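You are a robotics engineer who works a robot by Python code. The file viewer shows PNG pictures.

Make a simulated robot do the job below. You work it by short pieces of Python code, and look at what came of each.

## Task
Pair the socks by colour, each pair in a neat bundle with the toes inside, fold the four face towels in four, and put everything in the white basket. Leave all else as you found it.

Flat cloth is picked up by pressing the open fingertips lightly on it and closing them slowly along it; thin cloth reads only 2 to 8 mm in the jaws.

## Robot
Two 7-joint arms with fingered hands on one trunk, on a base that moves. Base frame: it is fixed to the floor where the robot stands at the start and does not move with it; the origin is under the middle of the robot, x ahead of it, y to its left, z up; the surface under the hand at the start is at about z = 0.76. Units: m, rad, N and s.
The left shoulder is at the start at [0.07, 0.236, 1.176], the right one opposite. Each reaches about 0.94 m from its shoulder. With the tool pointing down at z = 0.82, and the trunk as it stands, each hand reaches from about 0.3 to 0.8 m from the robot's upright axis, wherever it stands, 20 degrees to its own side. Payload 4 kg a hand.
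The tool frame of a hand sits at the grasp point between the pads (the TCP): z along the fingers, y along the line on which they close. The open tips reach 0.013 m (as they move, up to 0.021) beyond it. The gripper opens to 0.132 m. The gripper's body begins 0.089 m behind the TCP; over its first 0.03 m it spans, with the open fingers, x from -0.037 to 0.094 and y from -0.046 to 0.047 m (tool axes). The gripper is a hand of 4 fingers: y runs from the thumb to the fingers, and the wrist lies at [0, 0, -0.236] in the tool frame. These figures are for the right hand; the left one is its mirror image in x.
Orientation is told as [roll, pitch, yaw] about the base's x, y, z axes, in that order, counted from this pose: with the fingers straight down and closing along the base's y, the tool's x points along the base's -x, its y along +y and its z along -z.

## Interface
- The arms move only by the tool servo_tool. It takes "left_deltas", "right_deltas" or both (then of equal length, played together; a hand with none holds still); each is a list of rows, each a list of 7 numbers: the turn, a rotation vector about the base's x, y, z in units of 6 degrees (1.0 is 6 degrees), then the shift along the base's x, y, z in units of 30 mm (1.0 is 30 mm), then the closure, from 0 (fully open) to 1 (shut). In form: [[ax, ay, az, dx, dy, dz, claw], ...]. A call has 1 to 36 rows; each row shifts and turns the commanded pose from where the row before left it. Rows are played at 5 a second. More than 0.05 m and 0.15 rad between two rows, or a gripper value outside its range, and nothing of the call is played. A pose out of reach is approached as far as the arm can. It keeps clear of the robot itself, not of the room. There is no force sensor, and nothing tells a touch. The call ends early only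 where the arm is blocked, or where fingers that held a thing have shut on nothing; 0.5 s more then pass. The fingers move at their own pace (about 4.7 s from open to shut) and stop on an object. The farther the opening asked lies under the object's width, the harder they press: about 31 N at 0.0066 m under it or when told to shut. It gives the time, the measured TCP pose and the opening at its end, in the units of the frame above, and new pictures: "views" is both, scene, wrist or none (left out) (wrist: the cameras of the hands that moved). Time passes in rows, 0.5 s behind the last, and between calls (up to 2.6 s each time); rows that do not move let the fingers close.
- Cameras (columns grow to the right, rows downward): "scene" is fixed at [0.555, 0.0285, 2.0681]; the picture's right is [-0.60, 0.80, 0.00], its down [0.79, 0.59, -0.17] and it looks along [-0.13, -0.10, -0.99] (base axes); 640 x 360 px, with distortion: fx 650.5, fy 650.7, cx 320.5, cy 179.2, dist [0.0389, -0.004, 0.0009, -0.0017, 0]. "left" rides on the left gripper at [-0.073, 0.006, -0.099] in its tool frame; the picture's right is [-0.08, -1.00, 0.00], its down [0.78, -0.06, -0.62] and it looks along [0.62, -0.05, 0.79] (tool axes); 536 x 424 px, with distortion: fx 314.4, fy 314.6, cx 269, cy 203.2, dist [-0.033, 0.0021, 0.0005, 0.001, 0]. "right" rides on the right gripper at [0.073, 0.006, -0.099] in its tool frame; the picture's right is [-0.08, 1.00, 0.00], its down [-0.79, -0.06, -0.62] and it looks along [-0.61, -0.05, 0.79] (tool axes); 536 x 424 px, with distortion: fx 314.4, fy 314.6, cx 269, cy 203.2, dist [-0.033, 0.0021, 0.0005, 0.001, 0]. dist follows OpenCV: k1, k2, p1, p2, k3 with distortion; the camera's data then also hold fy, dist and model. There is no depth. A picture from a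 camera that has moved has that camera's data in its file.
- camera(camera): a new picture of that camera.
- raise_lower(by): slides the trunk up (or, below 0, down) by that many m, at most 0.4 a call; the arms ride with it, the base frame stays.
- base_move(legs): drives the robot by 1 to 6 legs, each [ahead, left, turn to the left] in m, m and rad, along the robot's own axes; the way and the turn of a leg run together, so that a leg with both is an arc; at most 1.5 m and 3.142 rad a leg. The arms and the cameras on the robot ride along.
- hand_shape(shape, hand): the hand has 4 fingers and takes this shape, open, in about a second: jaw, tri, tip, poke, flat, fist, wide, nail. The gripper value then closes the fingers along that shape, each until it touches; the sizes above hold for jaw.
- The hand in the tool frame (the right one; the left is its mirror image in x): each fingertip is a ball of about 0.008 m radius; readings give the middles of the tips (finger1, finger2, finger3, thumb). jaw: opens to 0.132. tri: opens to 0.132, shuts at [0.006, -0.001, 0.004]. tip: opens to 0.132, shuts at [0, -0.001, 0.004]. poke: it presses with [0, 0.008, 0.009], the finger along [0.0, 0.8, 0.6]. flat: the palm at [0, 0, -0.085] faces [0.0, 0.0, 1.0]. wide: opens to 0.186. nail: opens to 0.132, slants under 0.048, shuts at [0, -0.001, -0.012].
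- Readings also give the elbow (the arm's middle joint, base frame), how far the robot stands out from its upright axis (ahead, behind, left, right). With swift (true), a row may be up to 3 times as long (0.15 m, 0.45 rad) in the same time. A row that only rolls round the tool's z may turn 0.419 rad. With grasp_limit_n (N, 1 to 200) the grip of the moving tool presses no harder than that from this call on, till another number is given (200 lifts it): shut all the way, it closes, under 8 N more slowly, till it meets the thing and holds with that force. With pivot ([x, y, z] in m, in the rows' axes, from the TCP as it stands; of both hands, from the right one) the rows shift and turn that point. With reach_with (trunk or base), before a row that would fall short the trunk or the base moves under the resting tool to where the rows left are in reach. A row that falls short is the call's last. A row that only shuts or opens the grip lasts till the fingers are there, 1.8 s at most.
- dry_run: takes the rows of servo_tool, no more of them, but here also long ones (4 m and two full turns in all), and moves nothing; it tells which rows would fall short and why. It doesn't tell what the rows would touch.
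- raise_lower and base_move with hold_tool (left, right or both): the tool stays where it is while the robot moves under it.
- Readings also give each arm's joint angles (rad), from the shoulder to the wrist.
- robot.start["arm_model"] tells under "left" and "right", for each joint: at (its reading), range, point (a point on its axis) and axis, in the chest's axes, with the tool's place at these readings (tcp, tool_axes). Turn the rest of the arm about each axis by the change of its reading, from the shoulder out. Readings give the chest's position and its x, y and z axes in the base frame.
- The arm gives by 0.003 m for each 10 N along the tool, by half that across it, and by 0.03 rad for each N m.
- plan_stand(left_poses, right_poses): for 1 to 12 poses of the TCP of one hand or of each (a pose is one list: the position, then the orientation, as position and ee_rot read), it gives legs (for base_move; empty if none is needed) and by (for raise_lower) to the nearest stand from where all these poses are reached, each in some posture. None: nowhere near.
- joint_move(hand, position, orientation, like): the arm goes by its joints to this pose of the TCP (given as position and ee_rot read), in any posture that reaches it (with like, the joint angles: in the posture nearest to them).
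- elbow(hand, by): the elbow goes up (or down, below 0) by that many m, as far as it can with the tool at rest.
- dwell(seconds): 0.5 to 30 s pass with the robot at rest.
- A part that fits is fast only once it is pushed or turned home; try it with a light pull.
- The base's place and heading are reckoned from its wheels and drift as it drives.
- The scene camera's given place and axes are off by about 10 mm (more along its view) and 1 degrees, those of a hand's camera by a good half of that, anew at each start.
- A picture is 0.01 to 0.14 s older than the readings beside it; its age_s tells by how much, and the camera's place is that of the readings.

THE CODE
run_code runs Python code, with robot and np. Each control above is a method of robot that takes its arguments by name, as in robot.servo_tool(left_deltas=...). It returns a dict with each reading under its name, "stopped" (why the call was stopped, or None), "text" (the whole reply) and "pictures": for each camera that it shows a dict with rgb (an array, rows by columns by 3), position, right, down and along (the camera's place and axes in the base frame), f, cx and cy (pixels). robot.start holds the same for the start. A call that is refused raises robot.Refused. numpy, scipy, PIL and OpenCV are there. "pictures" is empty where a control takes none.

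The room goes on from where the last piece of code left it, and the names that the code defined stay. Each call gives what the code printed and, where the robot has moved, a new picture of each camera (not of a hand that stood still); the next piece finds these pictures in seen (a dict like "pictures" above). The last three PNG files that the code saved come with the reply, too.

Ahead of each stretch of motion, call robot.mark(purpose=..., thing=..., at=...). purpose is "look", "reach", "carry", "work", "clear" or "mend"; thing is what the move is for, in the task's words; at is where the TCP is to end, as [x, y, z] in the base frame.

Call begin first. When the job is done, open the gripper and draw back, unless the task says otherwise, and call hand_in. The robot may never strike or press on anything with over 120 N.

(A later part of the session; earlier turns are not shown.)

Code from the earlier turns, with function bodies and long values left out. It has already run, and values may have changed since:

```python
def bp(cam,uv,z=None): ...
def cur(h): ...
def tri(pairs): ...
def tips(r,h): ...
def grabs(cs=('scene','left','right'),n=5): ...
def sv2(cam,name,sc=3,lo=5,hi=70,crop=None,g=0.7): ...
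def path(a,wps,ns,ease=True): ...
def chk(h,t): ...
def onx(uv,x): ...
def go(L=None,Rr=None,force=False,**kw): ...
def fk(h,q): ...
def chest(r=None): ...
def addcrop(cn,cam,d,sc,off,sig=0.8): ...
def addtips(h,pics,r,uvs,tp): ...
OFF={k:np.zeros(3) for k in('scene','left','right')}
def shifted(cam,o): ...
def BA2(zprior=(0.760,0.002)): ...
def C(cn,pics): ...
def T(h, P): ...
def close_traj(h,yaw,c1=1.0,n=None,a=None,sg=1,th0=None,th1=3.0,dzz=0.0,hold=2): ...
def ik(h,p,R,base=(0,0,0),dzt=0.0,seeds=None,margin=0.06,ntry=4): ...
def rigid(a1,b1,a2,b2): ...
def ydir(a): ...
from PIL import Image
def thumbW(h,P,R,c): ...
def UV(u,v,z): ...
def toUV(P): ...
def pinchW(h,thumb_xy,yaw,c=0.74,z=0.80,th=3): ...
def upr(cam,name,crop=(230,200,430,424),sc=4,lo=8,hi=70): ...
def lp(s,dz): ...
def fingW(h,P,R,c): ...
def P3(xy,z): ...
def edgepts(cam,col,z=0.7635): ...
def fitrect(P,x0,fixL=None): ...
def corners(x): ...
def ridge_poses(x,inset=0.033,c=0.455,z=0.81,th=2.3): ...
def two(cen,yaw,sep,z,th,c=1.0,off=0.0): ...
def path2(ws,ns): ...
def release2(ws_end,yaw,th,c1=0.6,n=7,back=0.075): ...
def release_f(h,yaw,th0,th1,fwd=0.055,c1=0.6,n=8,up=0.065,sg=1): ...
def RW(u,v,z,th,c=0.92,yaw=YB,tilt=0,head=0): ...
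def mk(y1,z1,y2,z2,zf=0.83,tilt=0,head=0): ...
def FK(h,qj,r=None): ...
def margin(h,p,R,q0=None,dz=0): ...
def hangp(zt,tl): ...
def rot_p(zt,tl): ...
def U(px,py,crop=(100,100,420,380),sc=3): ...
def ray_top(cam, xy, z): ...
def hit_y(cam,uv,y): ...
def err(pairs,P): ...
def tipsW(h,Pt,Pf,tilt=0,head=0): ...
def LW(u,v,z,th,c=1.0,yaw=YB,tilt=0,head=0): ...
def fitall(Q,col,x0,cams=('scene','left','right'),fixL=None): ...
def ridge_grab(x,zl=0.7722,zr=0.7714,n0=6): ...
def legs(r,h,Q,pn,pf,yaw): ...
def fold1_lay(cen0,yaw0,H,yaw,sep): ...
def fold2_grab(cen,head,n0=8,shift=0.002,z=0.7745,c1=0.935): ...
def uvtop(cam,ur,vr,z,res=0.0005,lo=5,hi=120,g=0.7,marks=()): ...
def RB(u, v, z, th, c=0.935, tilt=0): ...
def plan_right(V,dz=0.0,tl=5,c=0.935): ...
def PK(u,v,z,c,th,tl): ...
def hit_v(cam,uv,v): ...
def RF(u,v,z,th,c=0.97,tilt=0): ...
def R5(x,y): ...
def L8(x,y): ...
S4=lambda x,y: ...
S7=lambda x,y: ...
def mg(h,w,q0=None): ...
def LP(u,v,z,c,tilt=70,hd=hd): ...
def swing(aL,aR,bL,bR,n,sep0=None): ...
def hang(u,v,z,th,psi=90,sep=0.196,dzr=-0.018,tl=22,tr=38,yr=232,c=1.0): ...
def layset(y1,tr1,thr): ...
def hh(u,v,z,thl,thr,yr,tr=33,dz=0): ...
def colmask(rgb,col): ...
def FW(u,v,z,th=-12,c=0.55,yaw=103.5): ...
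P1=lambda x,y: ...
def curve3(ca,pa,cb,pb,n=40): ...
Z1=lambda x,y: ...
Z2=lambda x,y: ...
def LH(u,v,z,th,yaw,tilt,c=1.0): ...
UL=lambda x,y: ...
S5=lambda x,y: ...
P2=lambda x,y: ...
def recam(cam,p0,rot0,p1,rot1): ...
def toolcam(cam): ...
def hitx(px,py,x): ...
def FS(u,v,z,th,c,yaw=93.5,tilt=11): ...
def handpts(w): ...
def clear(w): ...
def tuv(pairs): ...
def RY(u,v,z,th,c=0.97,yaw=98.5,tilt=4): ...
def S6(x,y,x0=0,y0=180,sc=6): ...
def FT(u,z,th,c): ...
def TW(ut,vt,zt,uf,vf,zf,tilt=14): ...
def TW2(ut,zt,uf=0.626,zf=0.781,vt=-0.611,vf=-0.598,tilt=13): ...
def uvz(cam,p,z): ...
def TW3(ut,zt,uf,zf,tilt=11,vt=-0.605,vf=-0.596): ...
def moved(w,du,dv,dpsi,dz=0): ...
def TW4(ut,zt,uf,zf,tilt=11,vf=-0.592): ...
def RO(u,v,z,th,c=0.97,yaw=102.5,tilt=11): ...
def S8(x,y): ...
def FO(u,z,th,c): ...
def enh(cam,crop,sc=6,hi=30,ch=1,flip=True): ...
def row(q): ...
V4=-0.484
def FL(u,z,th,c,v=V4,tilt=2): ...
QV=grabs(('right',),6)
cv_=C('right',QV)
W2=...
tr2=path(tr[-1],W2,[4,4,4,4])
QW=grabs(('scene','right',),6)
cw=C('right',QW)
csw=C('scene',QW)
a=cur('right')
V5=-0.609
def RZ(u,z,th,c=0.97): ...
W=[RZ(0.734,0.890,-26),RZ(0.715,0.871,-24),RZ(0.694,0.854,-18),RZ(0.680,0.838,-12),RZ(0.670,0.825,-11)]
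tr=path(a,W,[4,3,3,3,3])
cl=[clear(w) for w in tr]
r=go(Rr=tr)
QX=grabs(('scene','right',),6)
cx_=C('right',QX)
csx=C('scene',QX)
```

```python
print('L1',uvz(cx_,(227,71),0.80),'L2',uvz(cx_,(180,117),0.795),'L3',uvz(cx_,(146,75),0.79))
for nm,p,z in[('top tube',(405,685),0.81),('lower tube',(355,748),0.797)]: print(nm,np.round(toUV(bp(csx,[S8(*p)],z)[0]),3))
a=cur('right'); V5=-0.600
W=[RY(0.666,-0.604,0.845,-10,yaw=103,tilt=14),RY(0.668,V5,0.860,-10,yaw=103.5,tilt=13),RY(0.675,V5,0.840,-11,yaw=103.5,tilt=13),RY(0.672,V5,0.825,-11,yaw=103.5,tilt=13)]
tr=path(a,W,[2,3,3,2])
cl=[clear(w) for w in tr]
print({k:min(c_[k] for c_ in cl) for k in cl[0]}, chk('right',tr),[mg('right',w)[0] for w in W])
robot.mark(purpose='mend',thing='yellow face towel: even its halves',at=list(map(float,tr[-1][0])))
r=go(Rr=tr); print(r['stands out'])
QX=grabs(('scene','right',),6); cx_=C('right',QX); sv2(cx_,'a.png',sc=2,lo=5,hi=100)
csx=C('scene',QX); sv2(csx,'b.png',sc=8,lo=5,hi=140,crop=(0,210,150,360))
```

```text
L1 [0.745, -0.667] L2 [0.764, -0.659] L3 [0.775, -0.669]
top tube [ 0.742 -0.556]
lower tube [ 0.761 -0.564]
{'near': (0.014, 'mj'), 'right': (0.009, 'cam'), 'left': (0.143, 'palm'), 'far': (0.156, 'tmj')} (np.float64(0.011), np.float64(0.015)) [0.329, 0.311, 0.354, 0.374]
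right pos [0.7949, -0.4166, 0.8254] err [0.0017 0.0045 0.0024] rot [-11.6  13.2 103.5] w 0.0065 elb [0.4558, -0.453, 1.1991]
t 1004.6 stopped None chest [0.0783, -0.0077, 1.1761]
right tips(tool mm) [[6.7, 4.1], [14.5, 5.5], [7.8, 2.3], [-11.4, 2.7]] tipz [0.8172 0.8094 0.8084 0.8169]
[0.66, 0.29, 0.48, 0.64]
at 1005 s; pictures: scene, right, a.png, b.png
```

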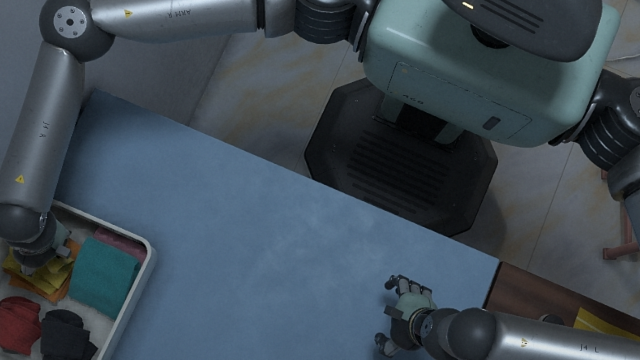

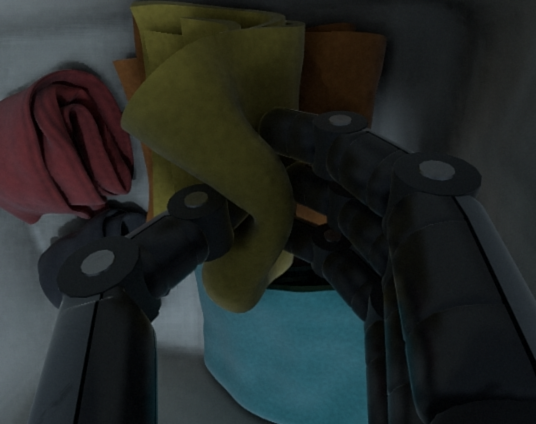

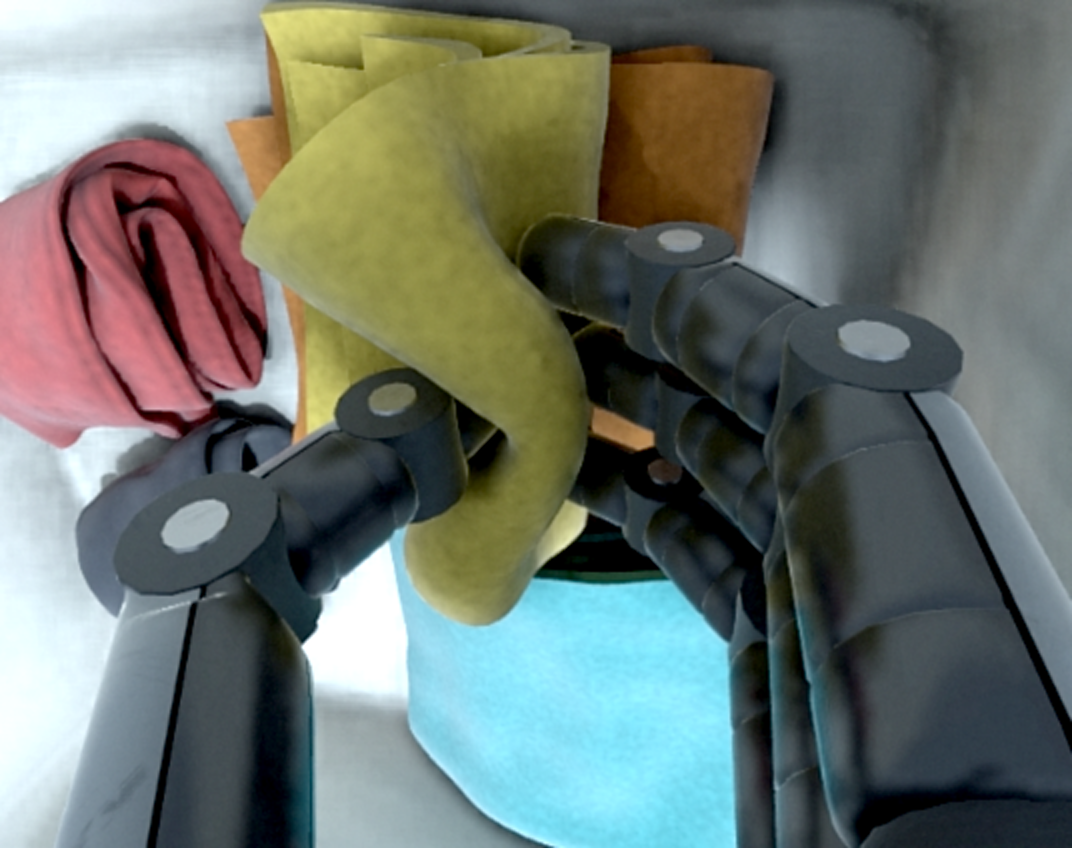

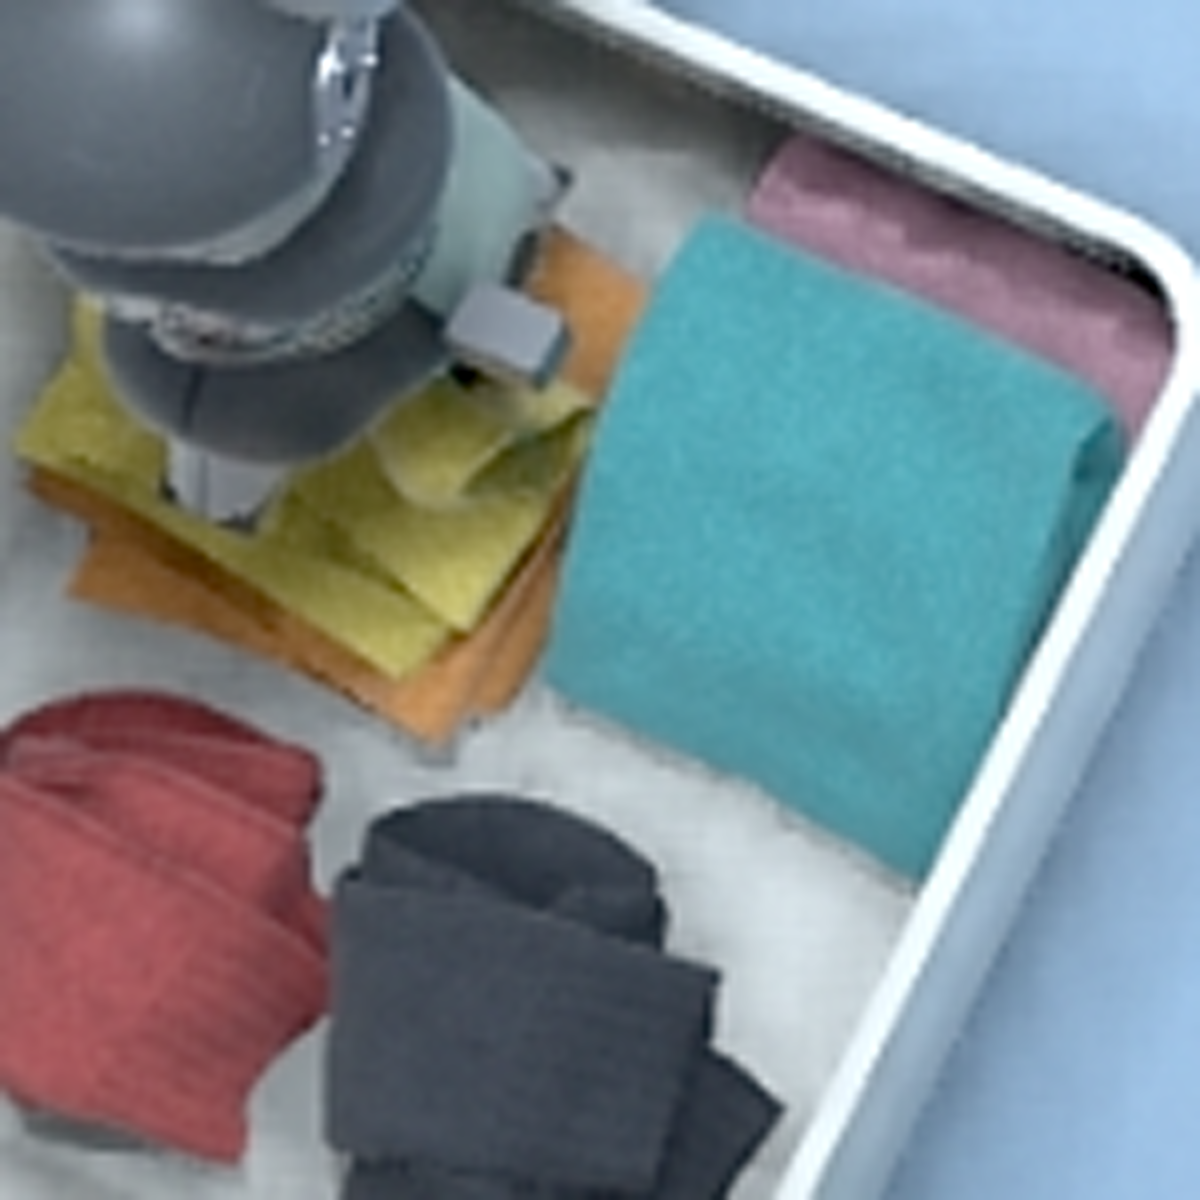

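```python
a=cur('right'); Vg=V5+0.001
def FO(u,z,th,c): return FS(u,Vg,z,th,c,yaw=103.5,tilt=13)
W=[FO(0.648,0.814,-13,0.66),FO(0.628,0.812,-14,0.33),FO(0.611,0.815,-12,0.05),FO(0.610,0.845,-10,0.0),FO(0.616,0.872,-9,0.0)]
tr=path(a,W,[8,8,7,3,2])
cl=[clear(w) for w in tr]
print({k:min(c_[k] for c_ in cl) for k in cl[0]}, chk('right',tr),[mg('right',w)[0] for w in W])
robot.mark(purpose='clear',thing='yellow face towel',at=list(map(float,tr[-1][0])))
r=go(Rr=tr); print(r['stands out'])
QY=grabs(('scene','right',),16); cy_=C('right',QY); sv2(cy_,'a.png',sc=2,lo=5,hi=110)
csy=C('scene',QY); sv2(csy,'b.png',sc=8,lo=5,hi=140,crop=(0,210,150,360))
Image.fromarray(uvtop(cy_,(0.57,0.82),(-0.69,-0.40),0.80,res=0.0003)).save('c.png')
```

```text
{'near': (0.003, 'dj'), 'right': (0.013, 'cam'), 'left': (0.139, 'palm'), 'far': (0.11, 'ttip')} (np.float64(0.015), np.float64(0.012)) [0.396, 0.402, 0.373, 0.315, 0.275]
right pos [0.8109, -0.4085, 0.8885] err [0.0029 0.0047 0.0023] rot [-10.   12.7 103.9] w 0.1302 elb [0.468, -0.4349, 1.2239]
t 1010.7 stopped None chest [0.0787, -0.0074, 1.1761]
right tips(tool mm) [[72.8, 6.2], [72.6, 5.1], [72.6, 5.1], [-73.9, 3.7]] tipz [0.8673 0.8634 0.8582 0.8895]
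[0.71, 0.29, 0.48, 0.63]
at 1011 s; pictures: scene, right, a.png, b.png, c.png
```

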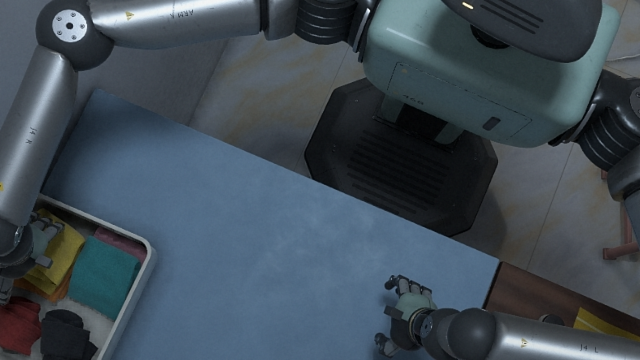

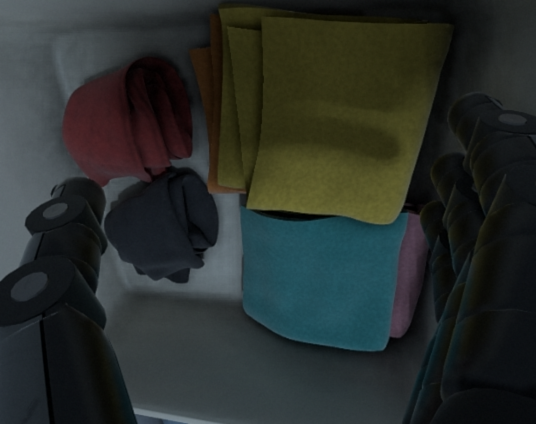

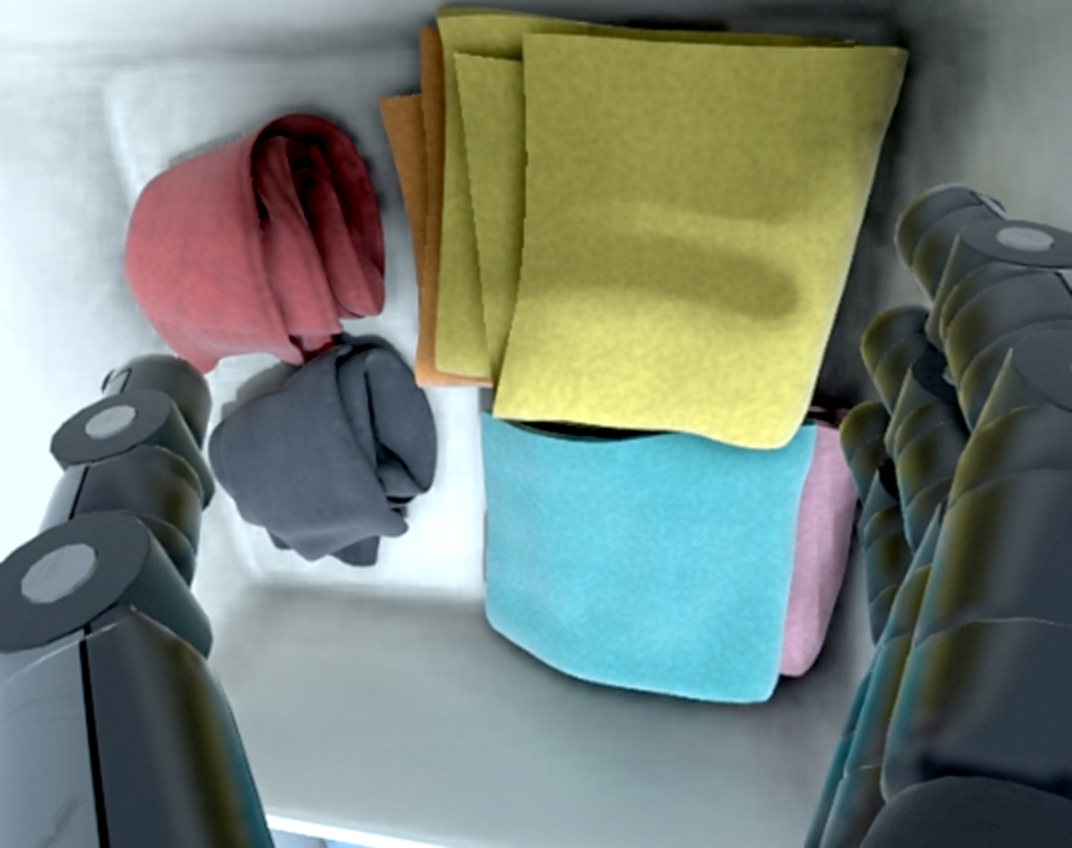

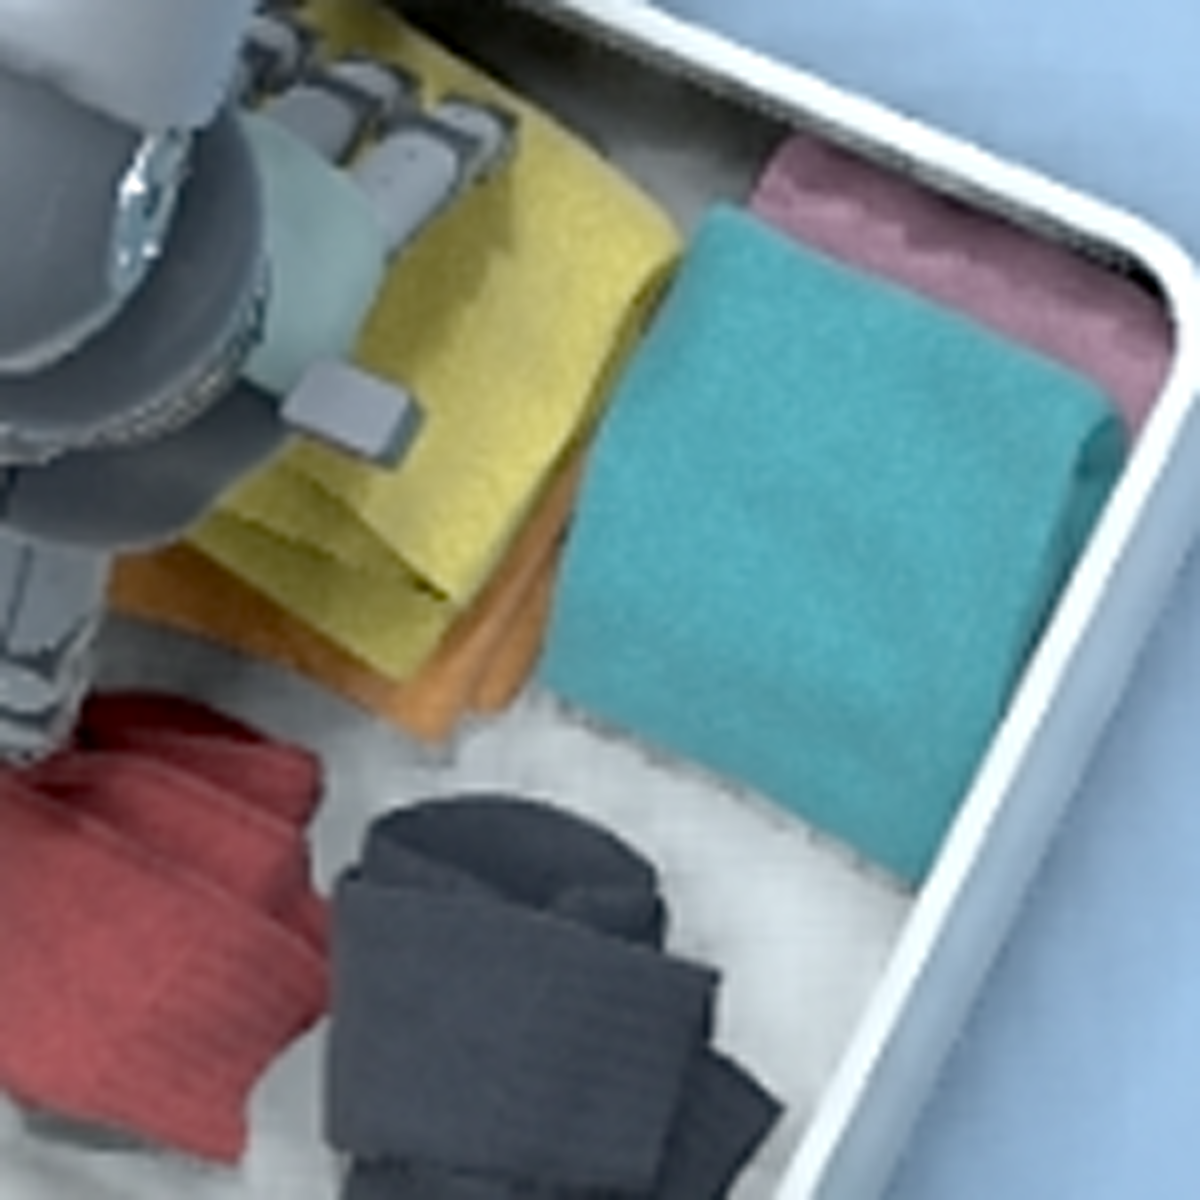

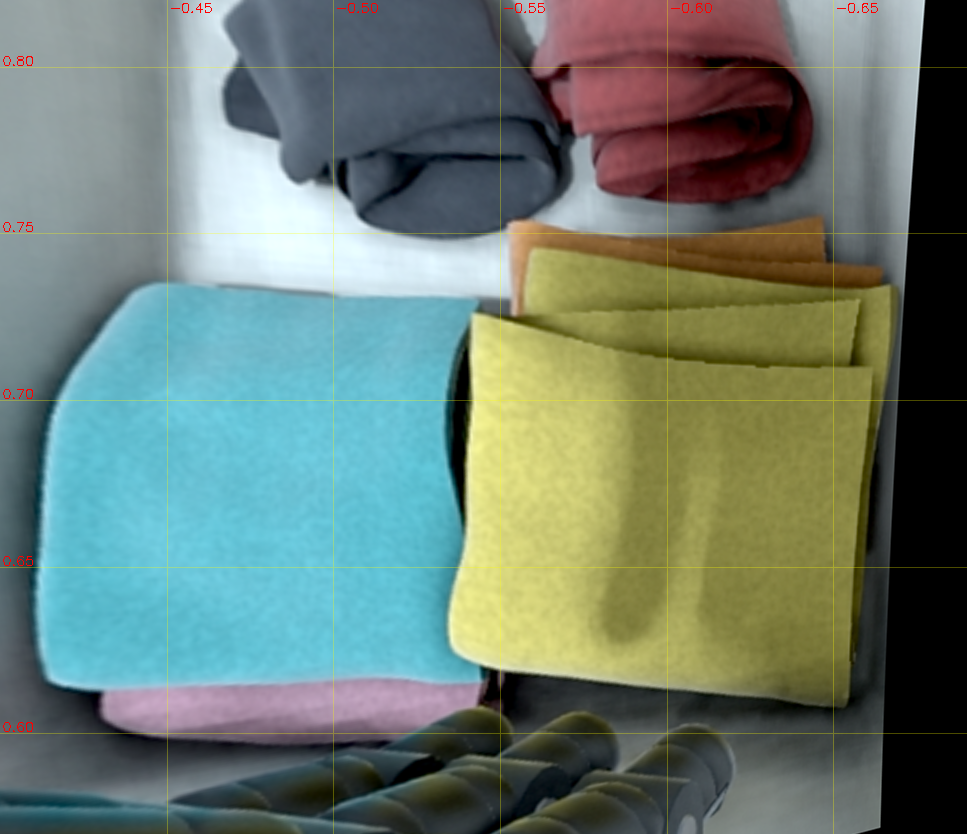

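```python
a=cur('right'); V4=-0.478
def FL(u,z,th,c,v=V4,tilt=-2): return FS(u,v,z,th,c,yaw=103.5,tilt=tilt)
W=[FL(0.612,0.878,-8,0.0,v=-0.535,tilt=5),FL(0.606,0.852,-6,0.0,v=-0.484),FL(0.604,0.8055,-7,0.0),FL(0.620,0.8055,-14,0.08),FL(0.638,0.811,-18,0.30),FL(0.652,0.820,-19,0.58)]
tr=path(a,W,[4,4,4,3,5,7])
cl=[clear(w) for w in tr]
print({k:min(c_[k] for c_ in cl) for k in cl[0]}, chk('right',tr),[mg('right',w)[0] for w in W])
robot.mark(purpose='mend',thing='teal face towel: raise its fold',at=list(map(float,tr[-1][0])))
r=go(Rr=tr); print(r['stands out'])
QZ=grabs(('scene','right',),6); cz=C('right',QZ); sv2(cz,'a.png',sc=2,lo=5,hi=100)
csz=C('scene',QZ); sv2(csz,'b.png',sc=8,lo=5,hi=140,crop=(0,210,150,360))
print(np.round([np.r_[toUV(t+OFF['right']),t[2]] for t in tips(r,'right')],4))
```

```text
{'near': (-0.001, 'dj'), 'right': (0.025, 'cam'), 'left': (0.035, 'dj'), 'far': (0.11, 'ttip')} (np.float64(0.018), np.float64(0.041)) [0.275, 0.32, 0.386, 0.45, 0.487, 0.491]
right pos [0.7788, -0.2959, 0.8362] err [0.0021 0.0048 0.0017] rot [-19.6  -2.  103.8] w 0.0564 elb [0.4378, -0.4721, 1.1952]
t 1016.7 stopped None chest [0.0784, -0.0075, 1.1756]
right tips(tool mm) [[38.0, 4.1], [36.6, 5.0], [36.9, 5.8], [-37.1, 4.3]] tipz [0.8108 0.8112 0.8112 0.8366]
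[0.67, 0.29, 0.48, 0.61]
[[ 0.6535 -0.4975  0.8188]
 [ 0.655  -0.4757  0.8192]
 [ 0.6549 -0.4527  0.8192]
 [ 0.7242 -0.4755  0.8446]]
at 1017 s; pictures: scene, right, a.png, b.png
```

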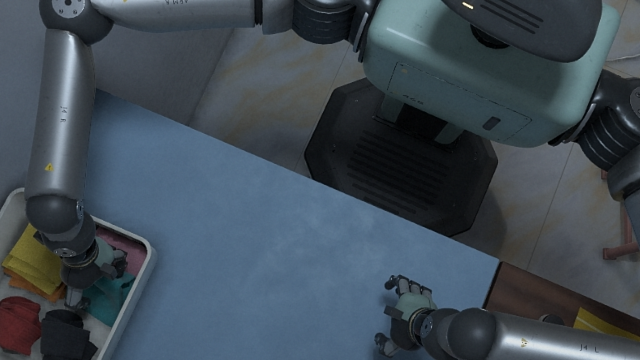

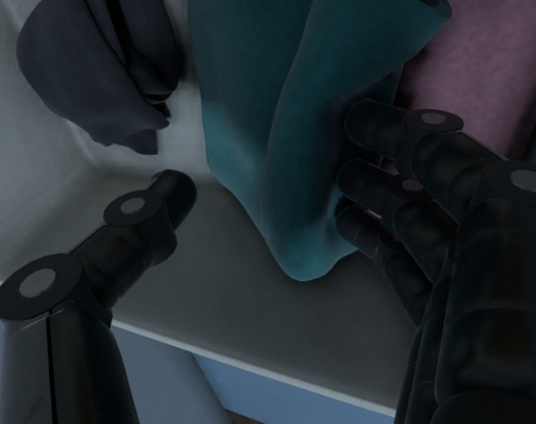

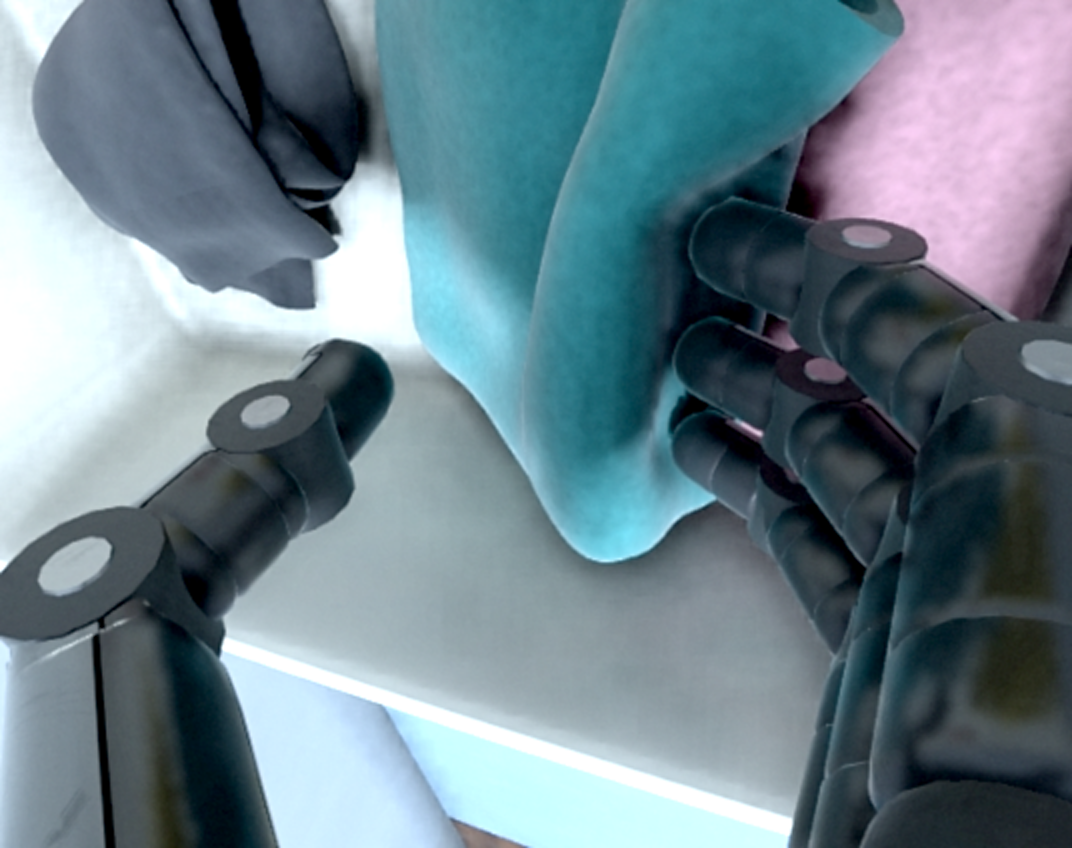

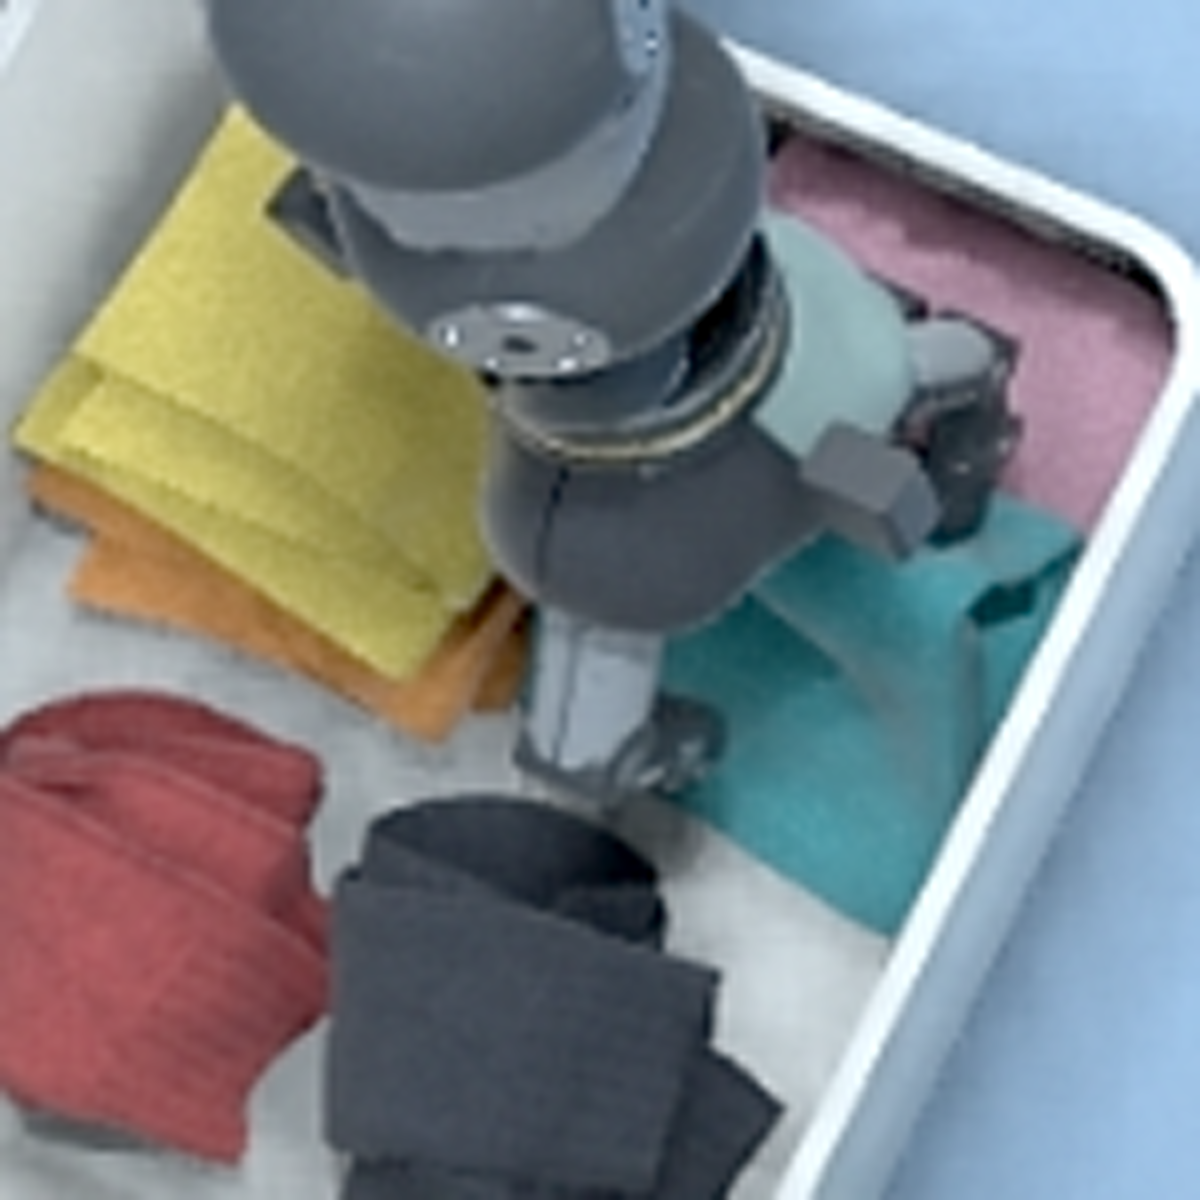

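```python
print('top',hit_v(cz,P2(608,561),-0.425),hit_v(cz,P2(525,470),-0.425),hit_v(cz,P2(713,500),-0.425))
a=cur('right')
W=[FL(0.656,0.8125,-9,0.70),FL(0.666,0.8135,-9,0.89),FL(0.670,0.817,-10,0.97)]
tr=path(a,W,[4,5,2]); tr+=[tr[-1]]*2
cl=[clear(w) for w in tr]
print({k:min(c_[k] for c_ in cl) for k in cl[0]}, chk('right',tr),[mg('right',w)[0] for w in W])
print([np.round(q[1:4],3).tolist() for w in W for q in handpts(w) if q[0]=='ttip'])
robot.mark(purpose='mend',thing='teal face towel: pinch its fold',at=list(map(float,tr[-1][0])))
r=go(Rr=tr)
print(np.round([np.r_[toUV(t+OFF['right']),t[2]] for t in tips(r,'right')],4))
QZ2=grabs(('scene','right',),6); cz2=C('right',QZ2); sv2(cz2,'a.png',sc=2,lo=5,hi=100)
csz2=C('scene',QZ2); sv2(csz2,'b.png',sc=8,lo=5,hi=140,crop=(0,210,150,360))
```

```text
top [ 0.6744 -0.425   0.8362] [ 0.7039 -0.425   0.8124] [ 0.653  -0.425   0.8108]
{'near': (0.016, 'mj'), 'right': (0.106, 'cam'), 'left': (0.036, 'dj'), 'far': (0.137, 'tmj')} (np.float64(0.005), np.float64(0.044)) [0.404, 0.404, 0.41]
[[0.713, -0.479, 0.822], [0.698, -0.479, 0.819], [0.692, -0.479, 0.822]]
right pos [0.7736, -0.2967, 0.824] err [0.002  0.0048 0.0022] rot [-10.9  -2.  103.8] w 0.0126 elb [0.4661, -0.441, 1.202]
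t 1020.7 stopped None chest [0.0786, -0.0074, 1.1758]
right tips(tool mm) [[9.8, 2.7], [16.2, 4.4], [11.4, 4.2], [-10.6, 2.2]] tipz [0.8107 0.8086 0.8105 0.8158]
[[ 0.6736 -0.4974  0.8187]
 [ 0.6675 -0.4749  0.8166]
 [ 0.672  -0.4517  0.8185]
 [ 0.6934 -0.4752  0.8238]]
at 1021 s; pictures: scene, right, a.png, b.png
```

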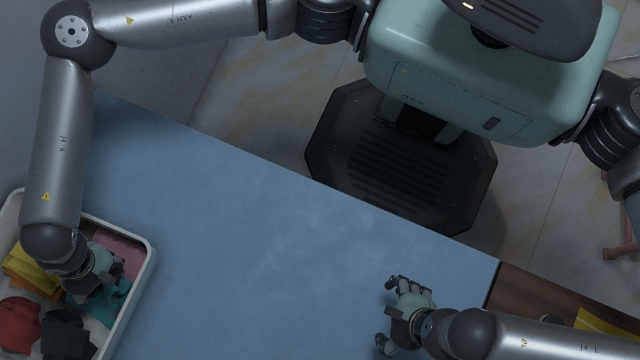

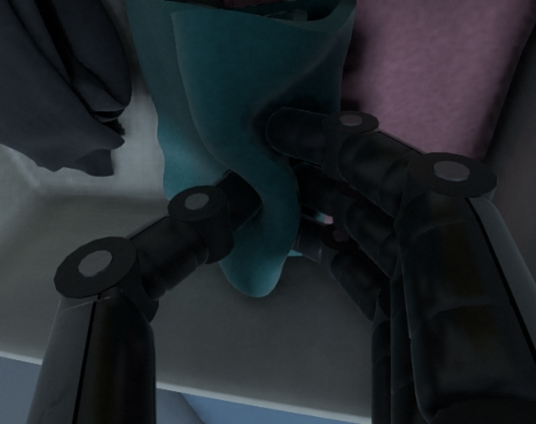

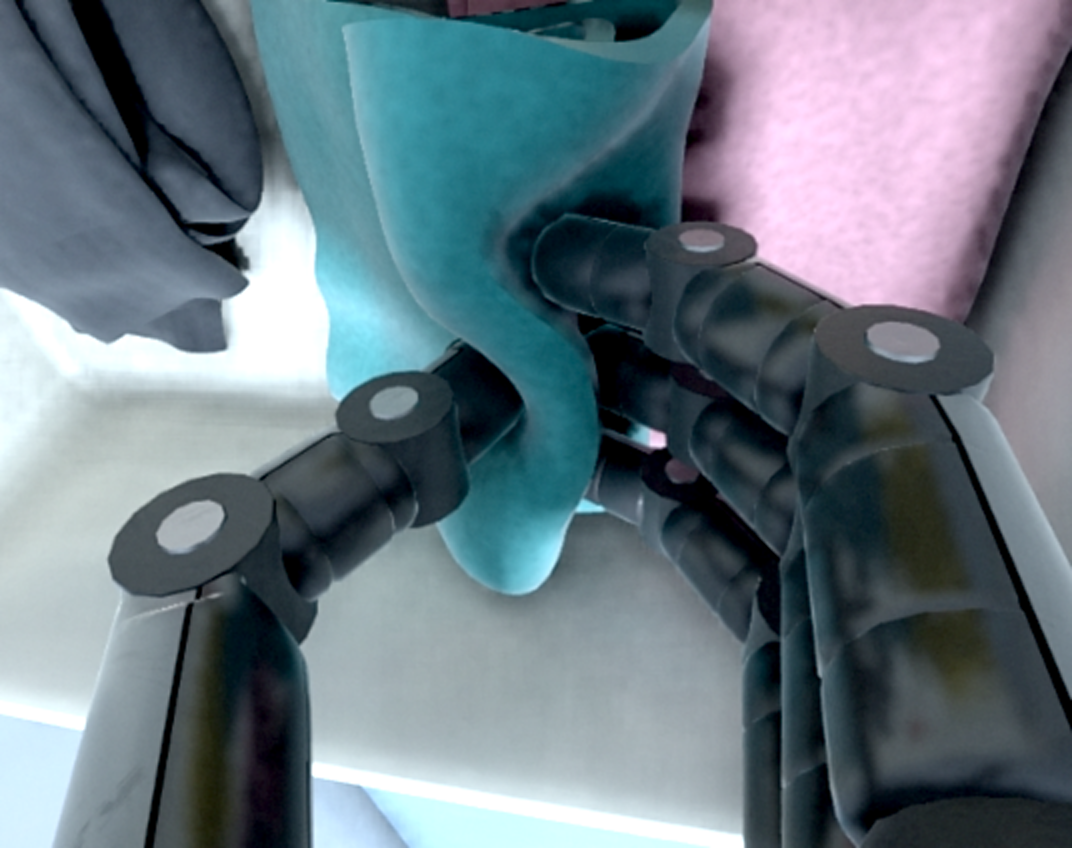

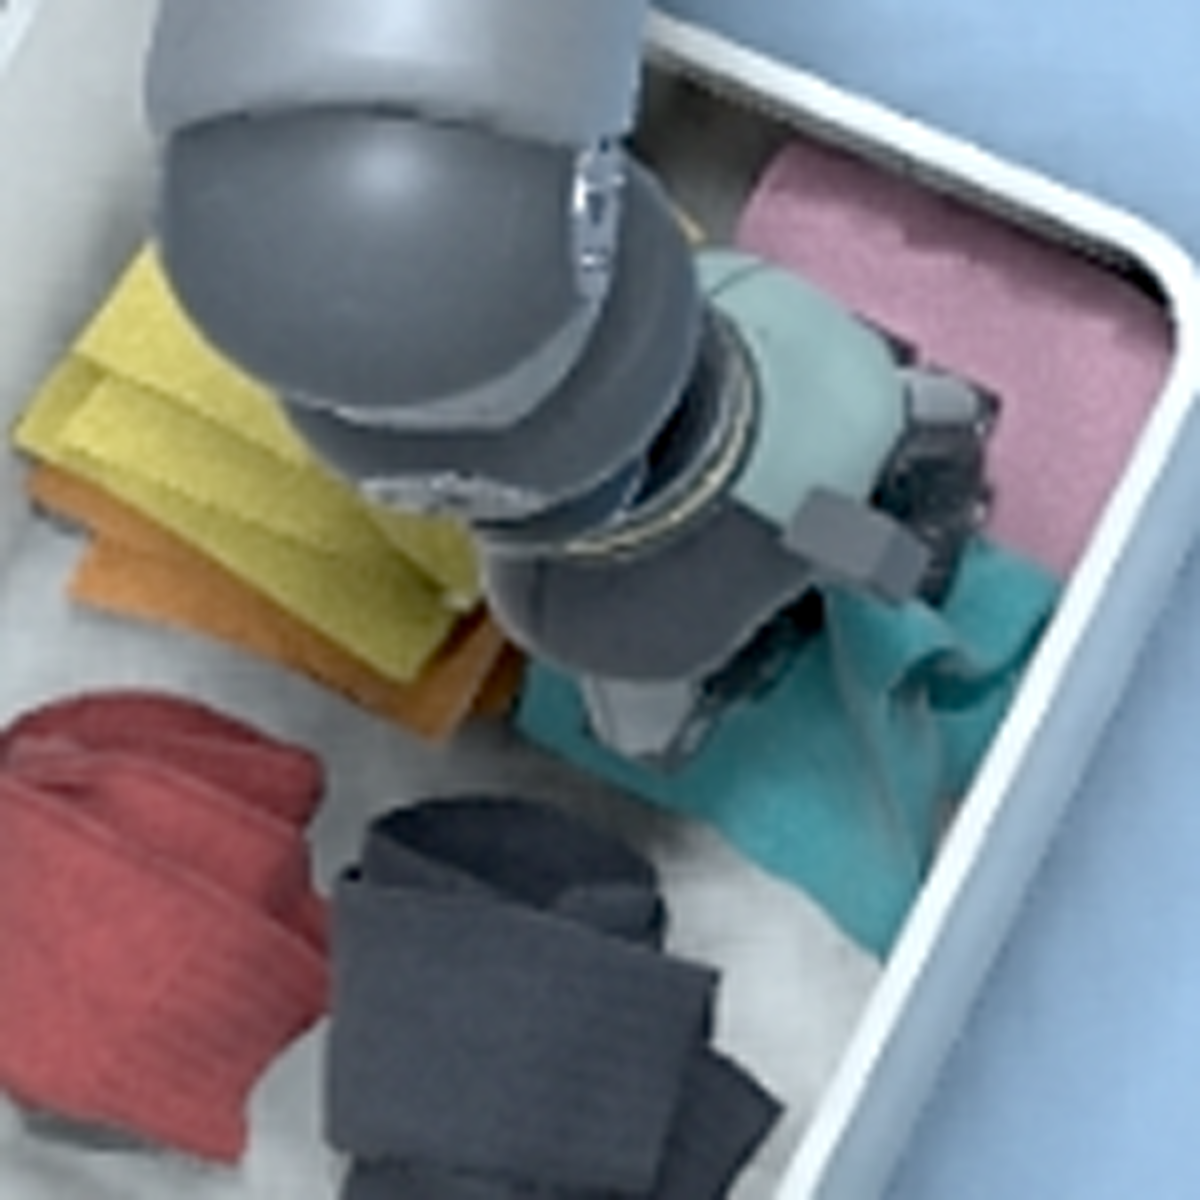

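```python
a=cur('right')
W=[RY(0.700,V4,0.870,-14,yaw=103.5,tilt=0),RY(0.720,V4-0.003,0.93,-18,yaw=103.5,tilt=3),RY(0.725,V4-0.005,0.975,-20,yaw=103.5,tilt=4)]
tr=path(a,W,[4,4,3])
print([mg('right',w)[0] for w in W])
robot.mark(purpose='mend',thing='teal face towel: lift it so that its layers hang',at=list(map(float,tr[-1][0])))
r=go(Rr=tr); print(r['stands out'])
QZ3=grabs(('scene','right','left'),10); cz3=C('right',QZ3); sv2(cz3,'a.png',sc=2,lo=3,hi=90)
csz3=C('scene',QZ3); sv2(csz3,'b.png',sc=6,lo=5,hi=130,crop=(0,180,190,360))
sv2(C('left',QZ3),'c.png',sc=2,lo=5,hi=130)
```

```text
[0.39, 0.352, 0.319]
right pos [0.8198, -0.2901, 0.9756] err [0.0024 0.0048 0.0026] rot [-20.8   3.7 103.9] w 0.0122 elb [0.4569, -0.438, 1.258]
t 1023.5 stopped None chest [0.0785, -0.0073, 1.1761]
right tips(tool mm) [[9.8, 2.7], [14.9, 5.0], [9.6, 2.4], [-10.6, 2.2]] tipz [0.9631 0.9577 0.9604 0.9693]
[0.7, 0.29, 0.48, 0.58]
at 1024 s; pictures: scene, right, a.png, b.png, c.png
```

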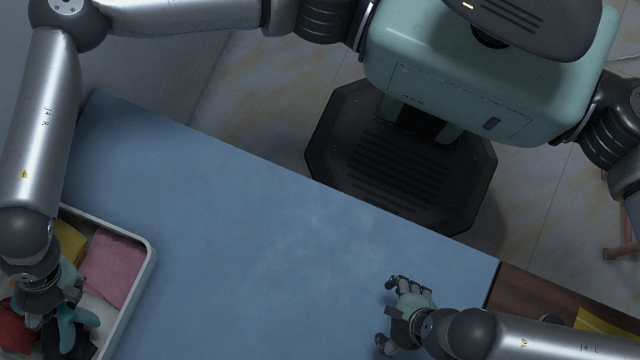

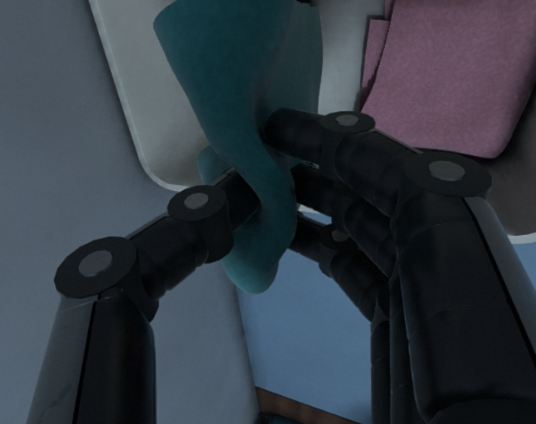

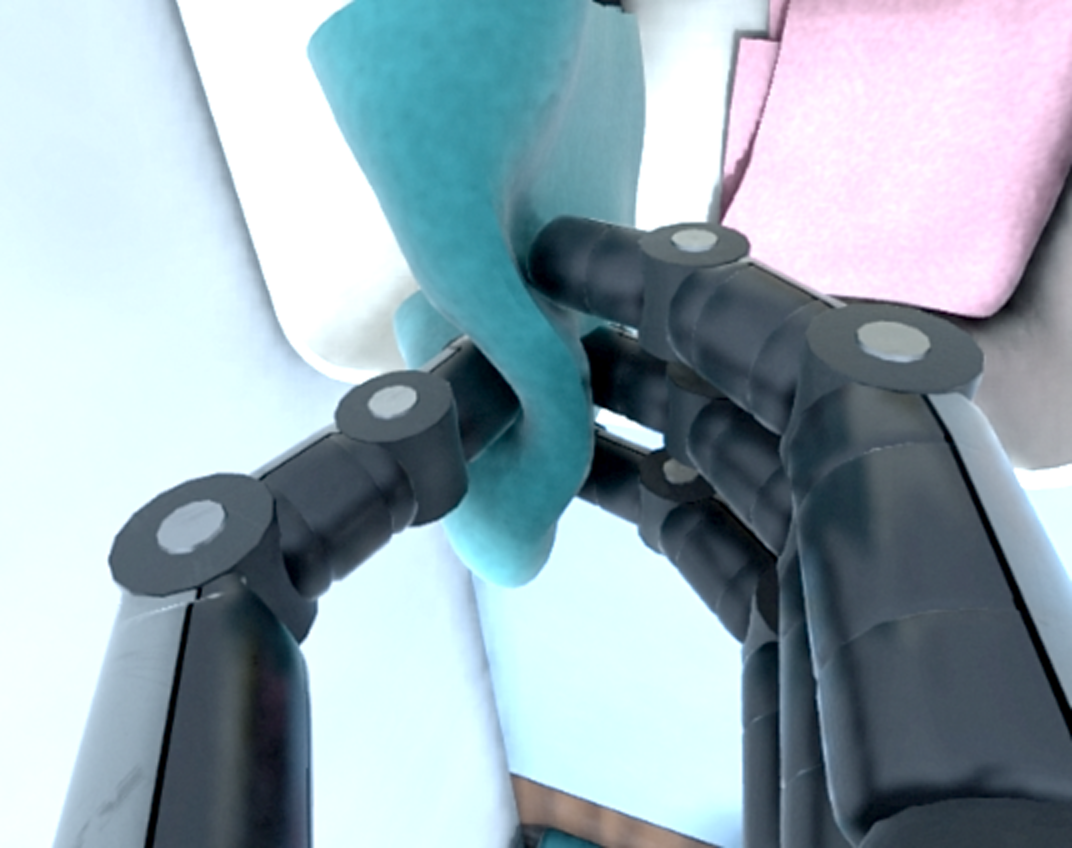

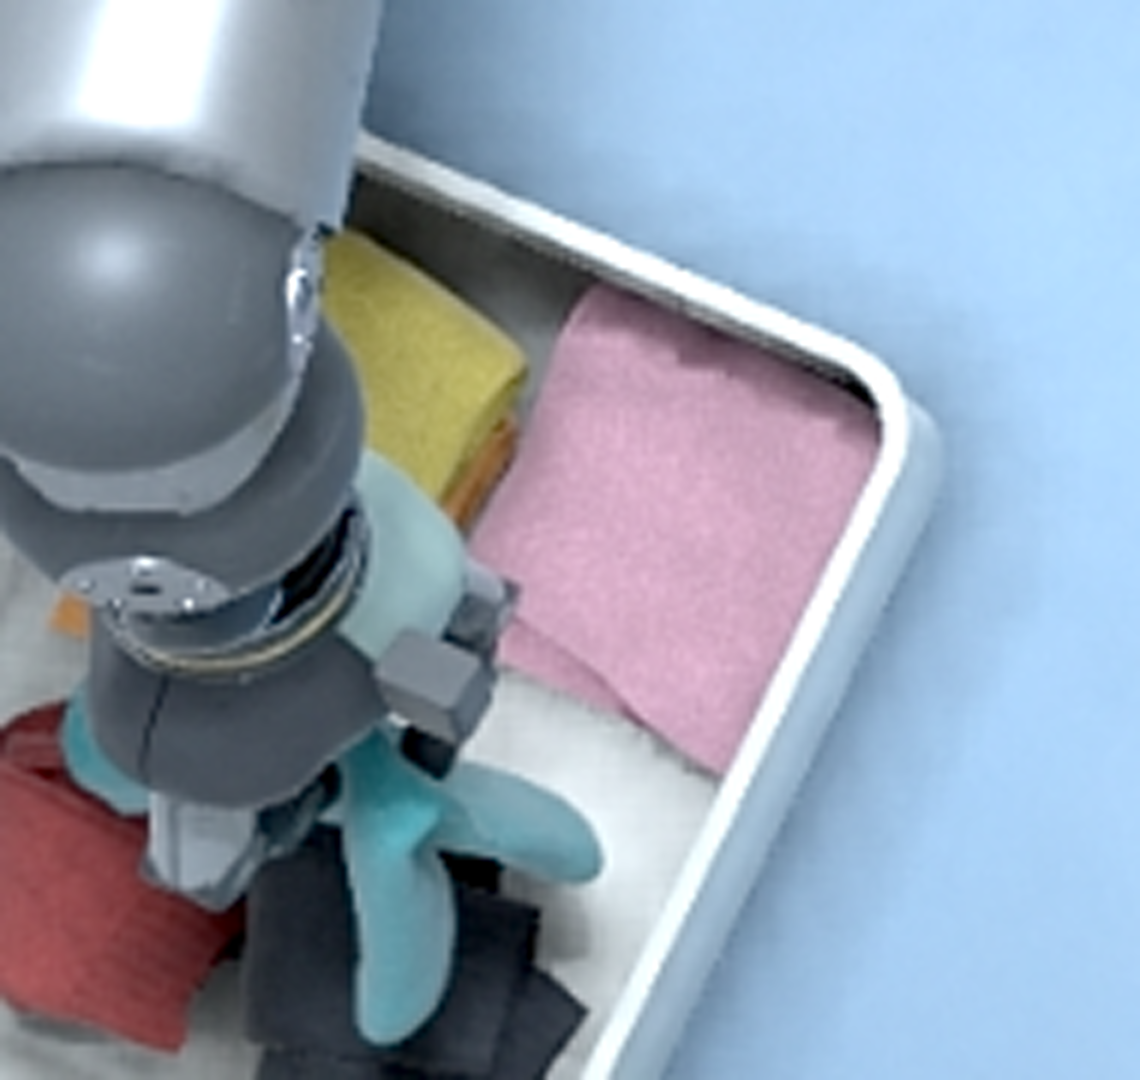

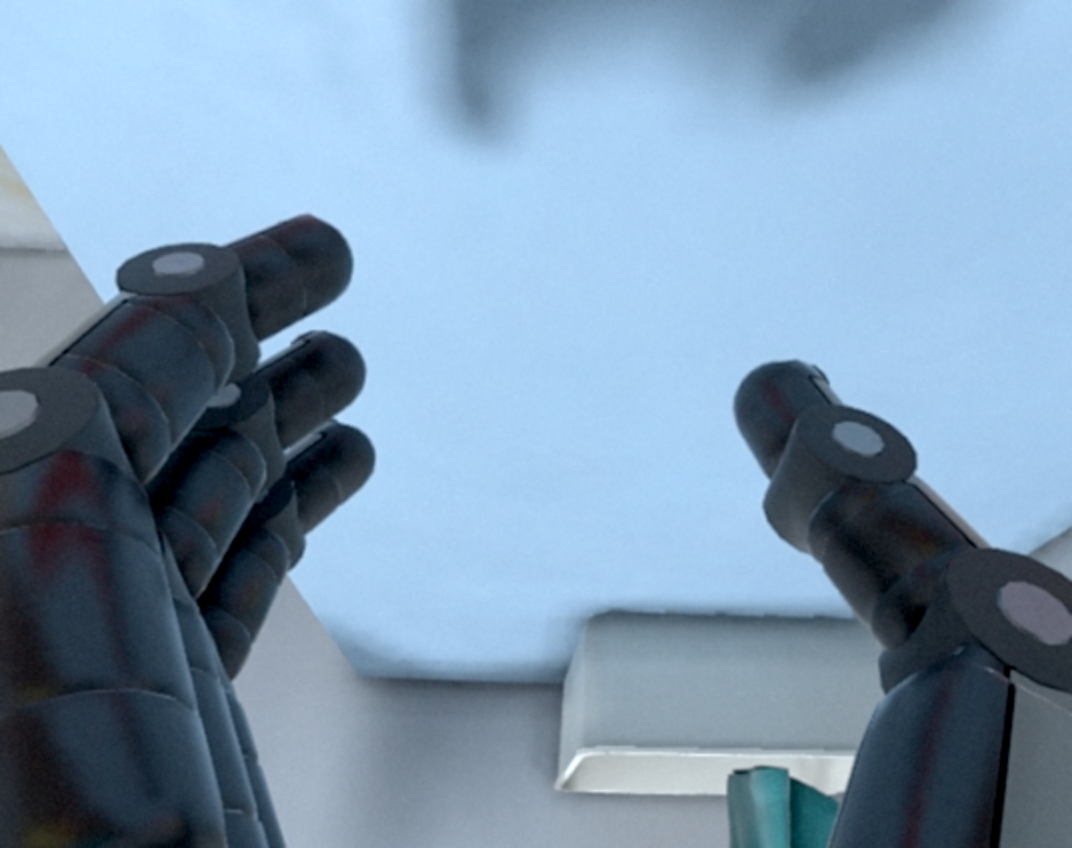

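```python
clz=C('left',QZ3)
P=tri([(csz3,S6(590,862)),(clz,P2(770,768))]); print('lower tube end',np.round(np.r_[toUV(P),P[2]],3))
P=tri([(csz3,S6(385,1035)),(cz3,P2(400,315))]); print('top tube end',np.round(np.r_[toUV(P),P[2]],3))
P=tri([(csz3,S6(425,835)),(cz3,P2(515,585))]); print('apex left',np.round(np.r_[toUV(P),P[2]],3))
print('lower corner side',uvz(cz3,(634,8),0.86),uvz(cz3,(645,110),0.86))
print('pink L2',uvz(cz3,(740,38),0.775),'pink other',uvz(cz3,(770,2),0.775),'pink tube end',np.round(toUV(bp(csz3,[S6(720,770)],0.785)[0]),3))
sv2(clz,'a.png',sc=12,lo=5,hi=110,crop=(345,370,430,424))
print(np.round([np.r_[toUV(t+OFF['right']),t[2]] for t in tips(r,'right')],4))
```

```text
lower tube end [ 0.74  -0.431  0.88 ]
top tube end [ 0.802 -0.454  0.909]
apex left [ 0.731 -0.442  0.993]
lower corner side [0.738, -0.538] [0.734, -0.51]
pink L2 [0.714, -0.524] pink other [0.704, -0.536] pink tube end [ 0.715 -0.433]
[[ 0.721  -0.5023  0.9711]
 [ 0.7169 -0.4802  0.9657]
 [ 0.7207 -0.4561  0.9684]
 [ 0.7397 -0.4794  0.9773]]
at 1024 s; pictures: a.png
```

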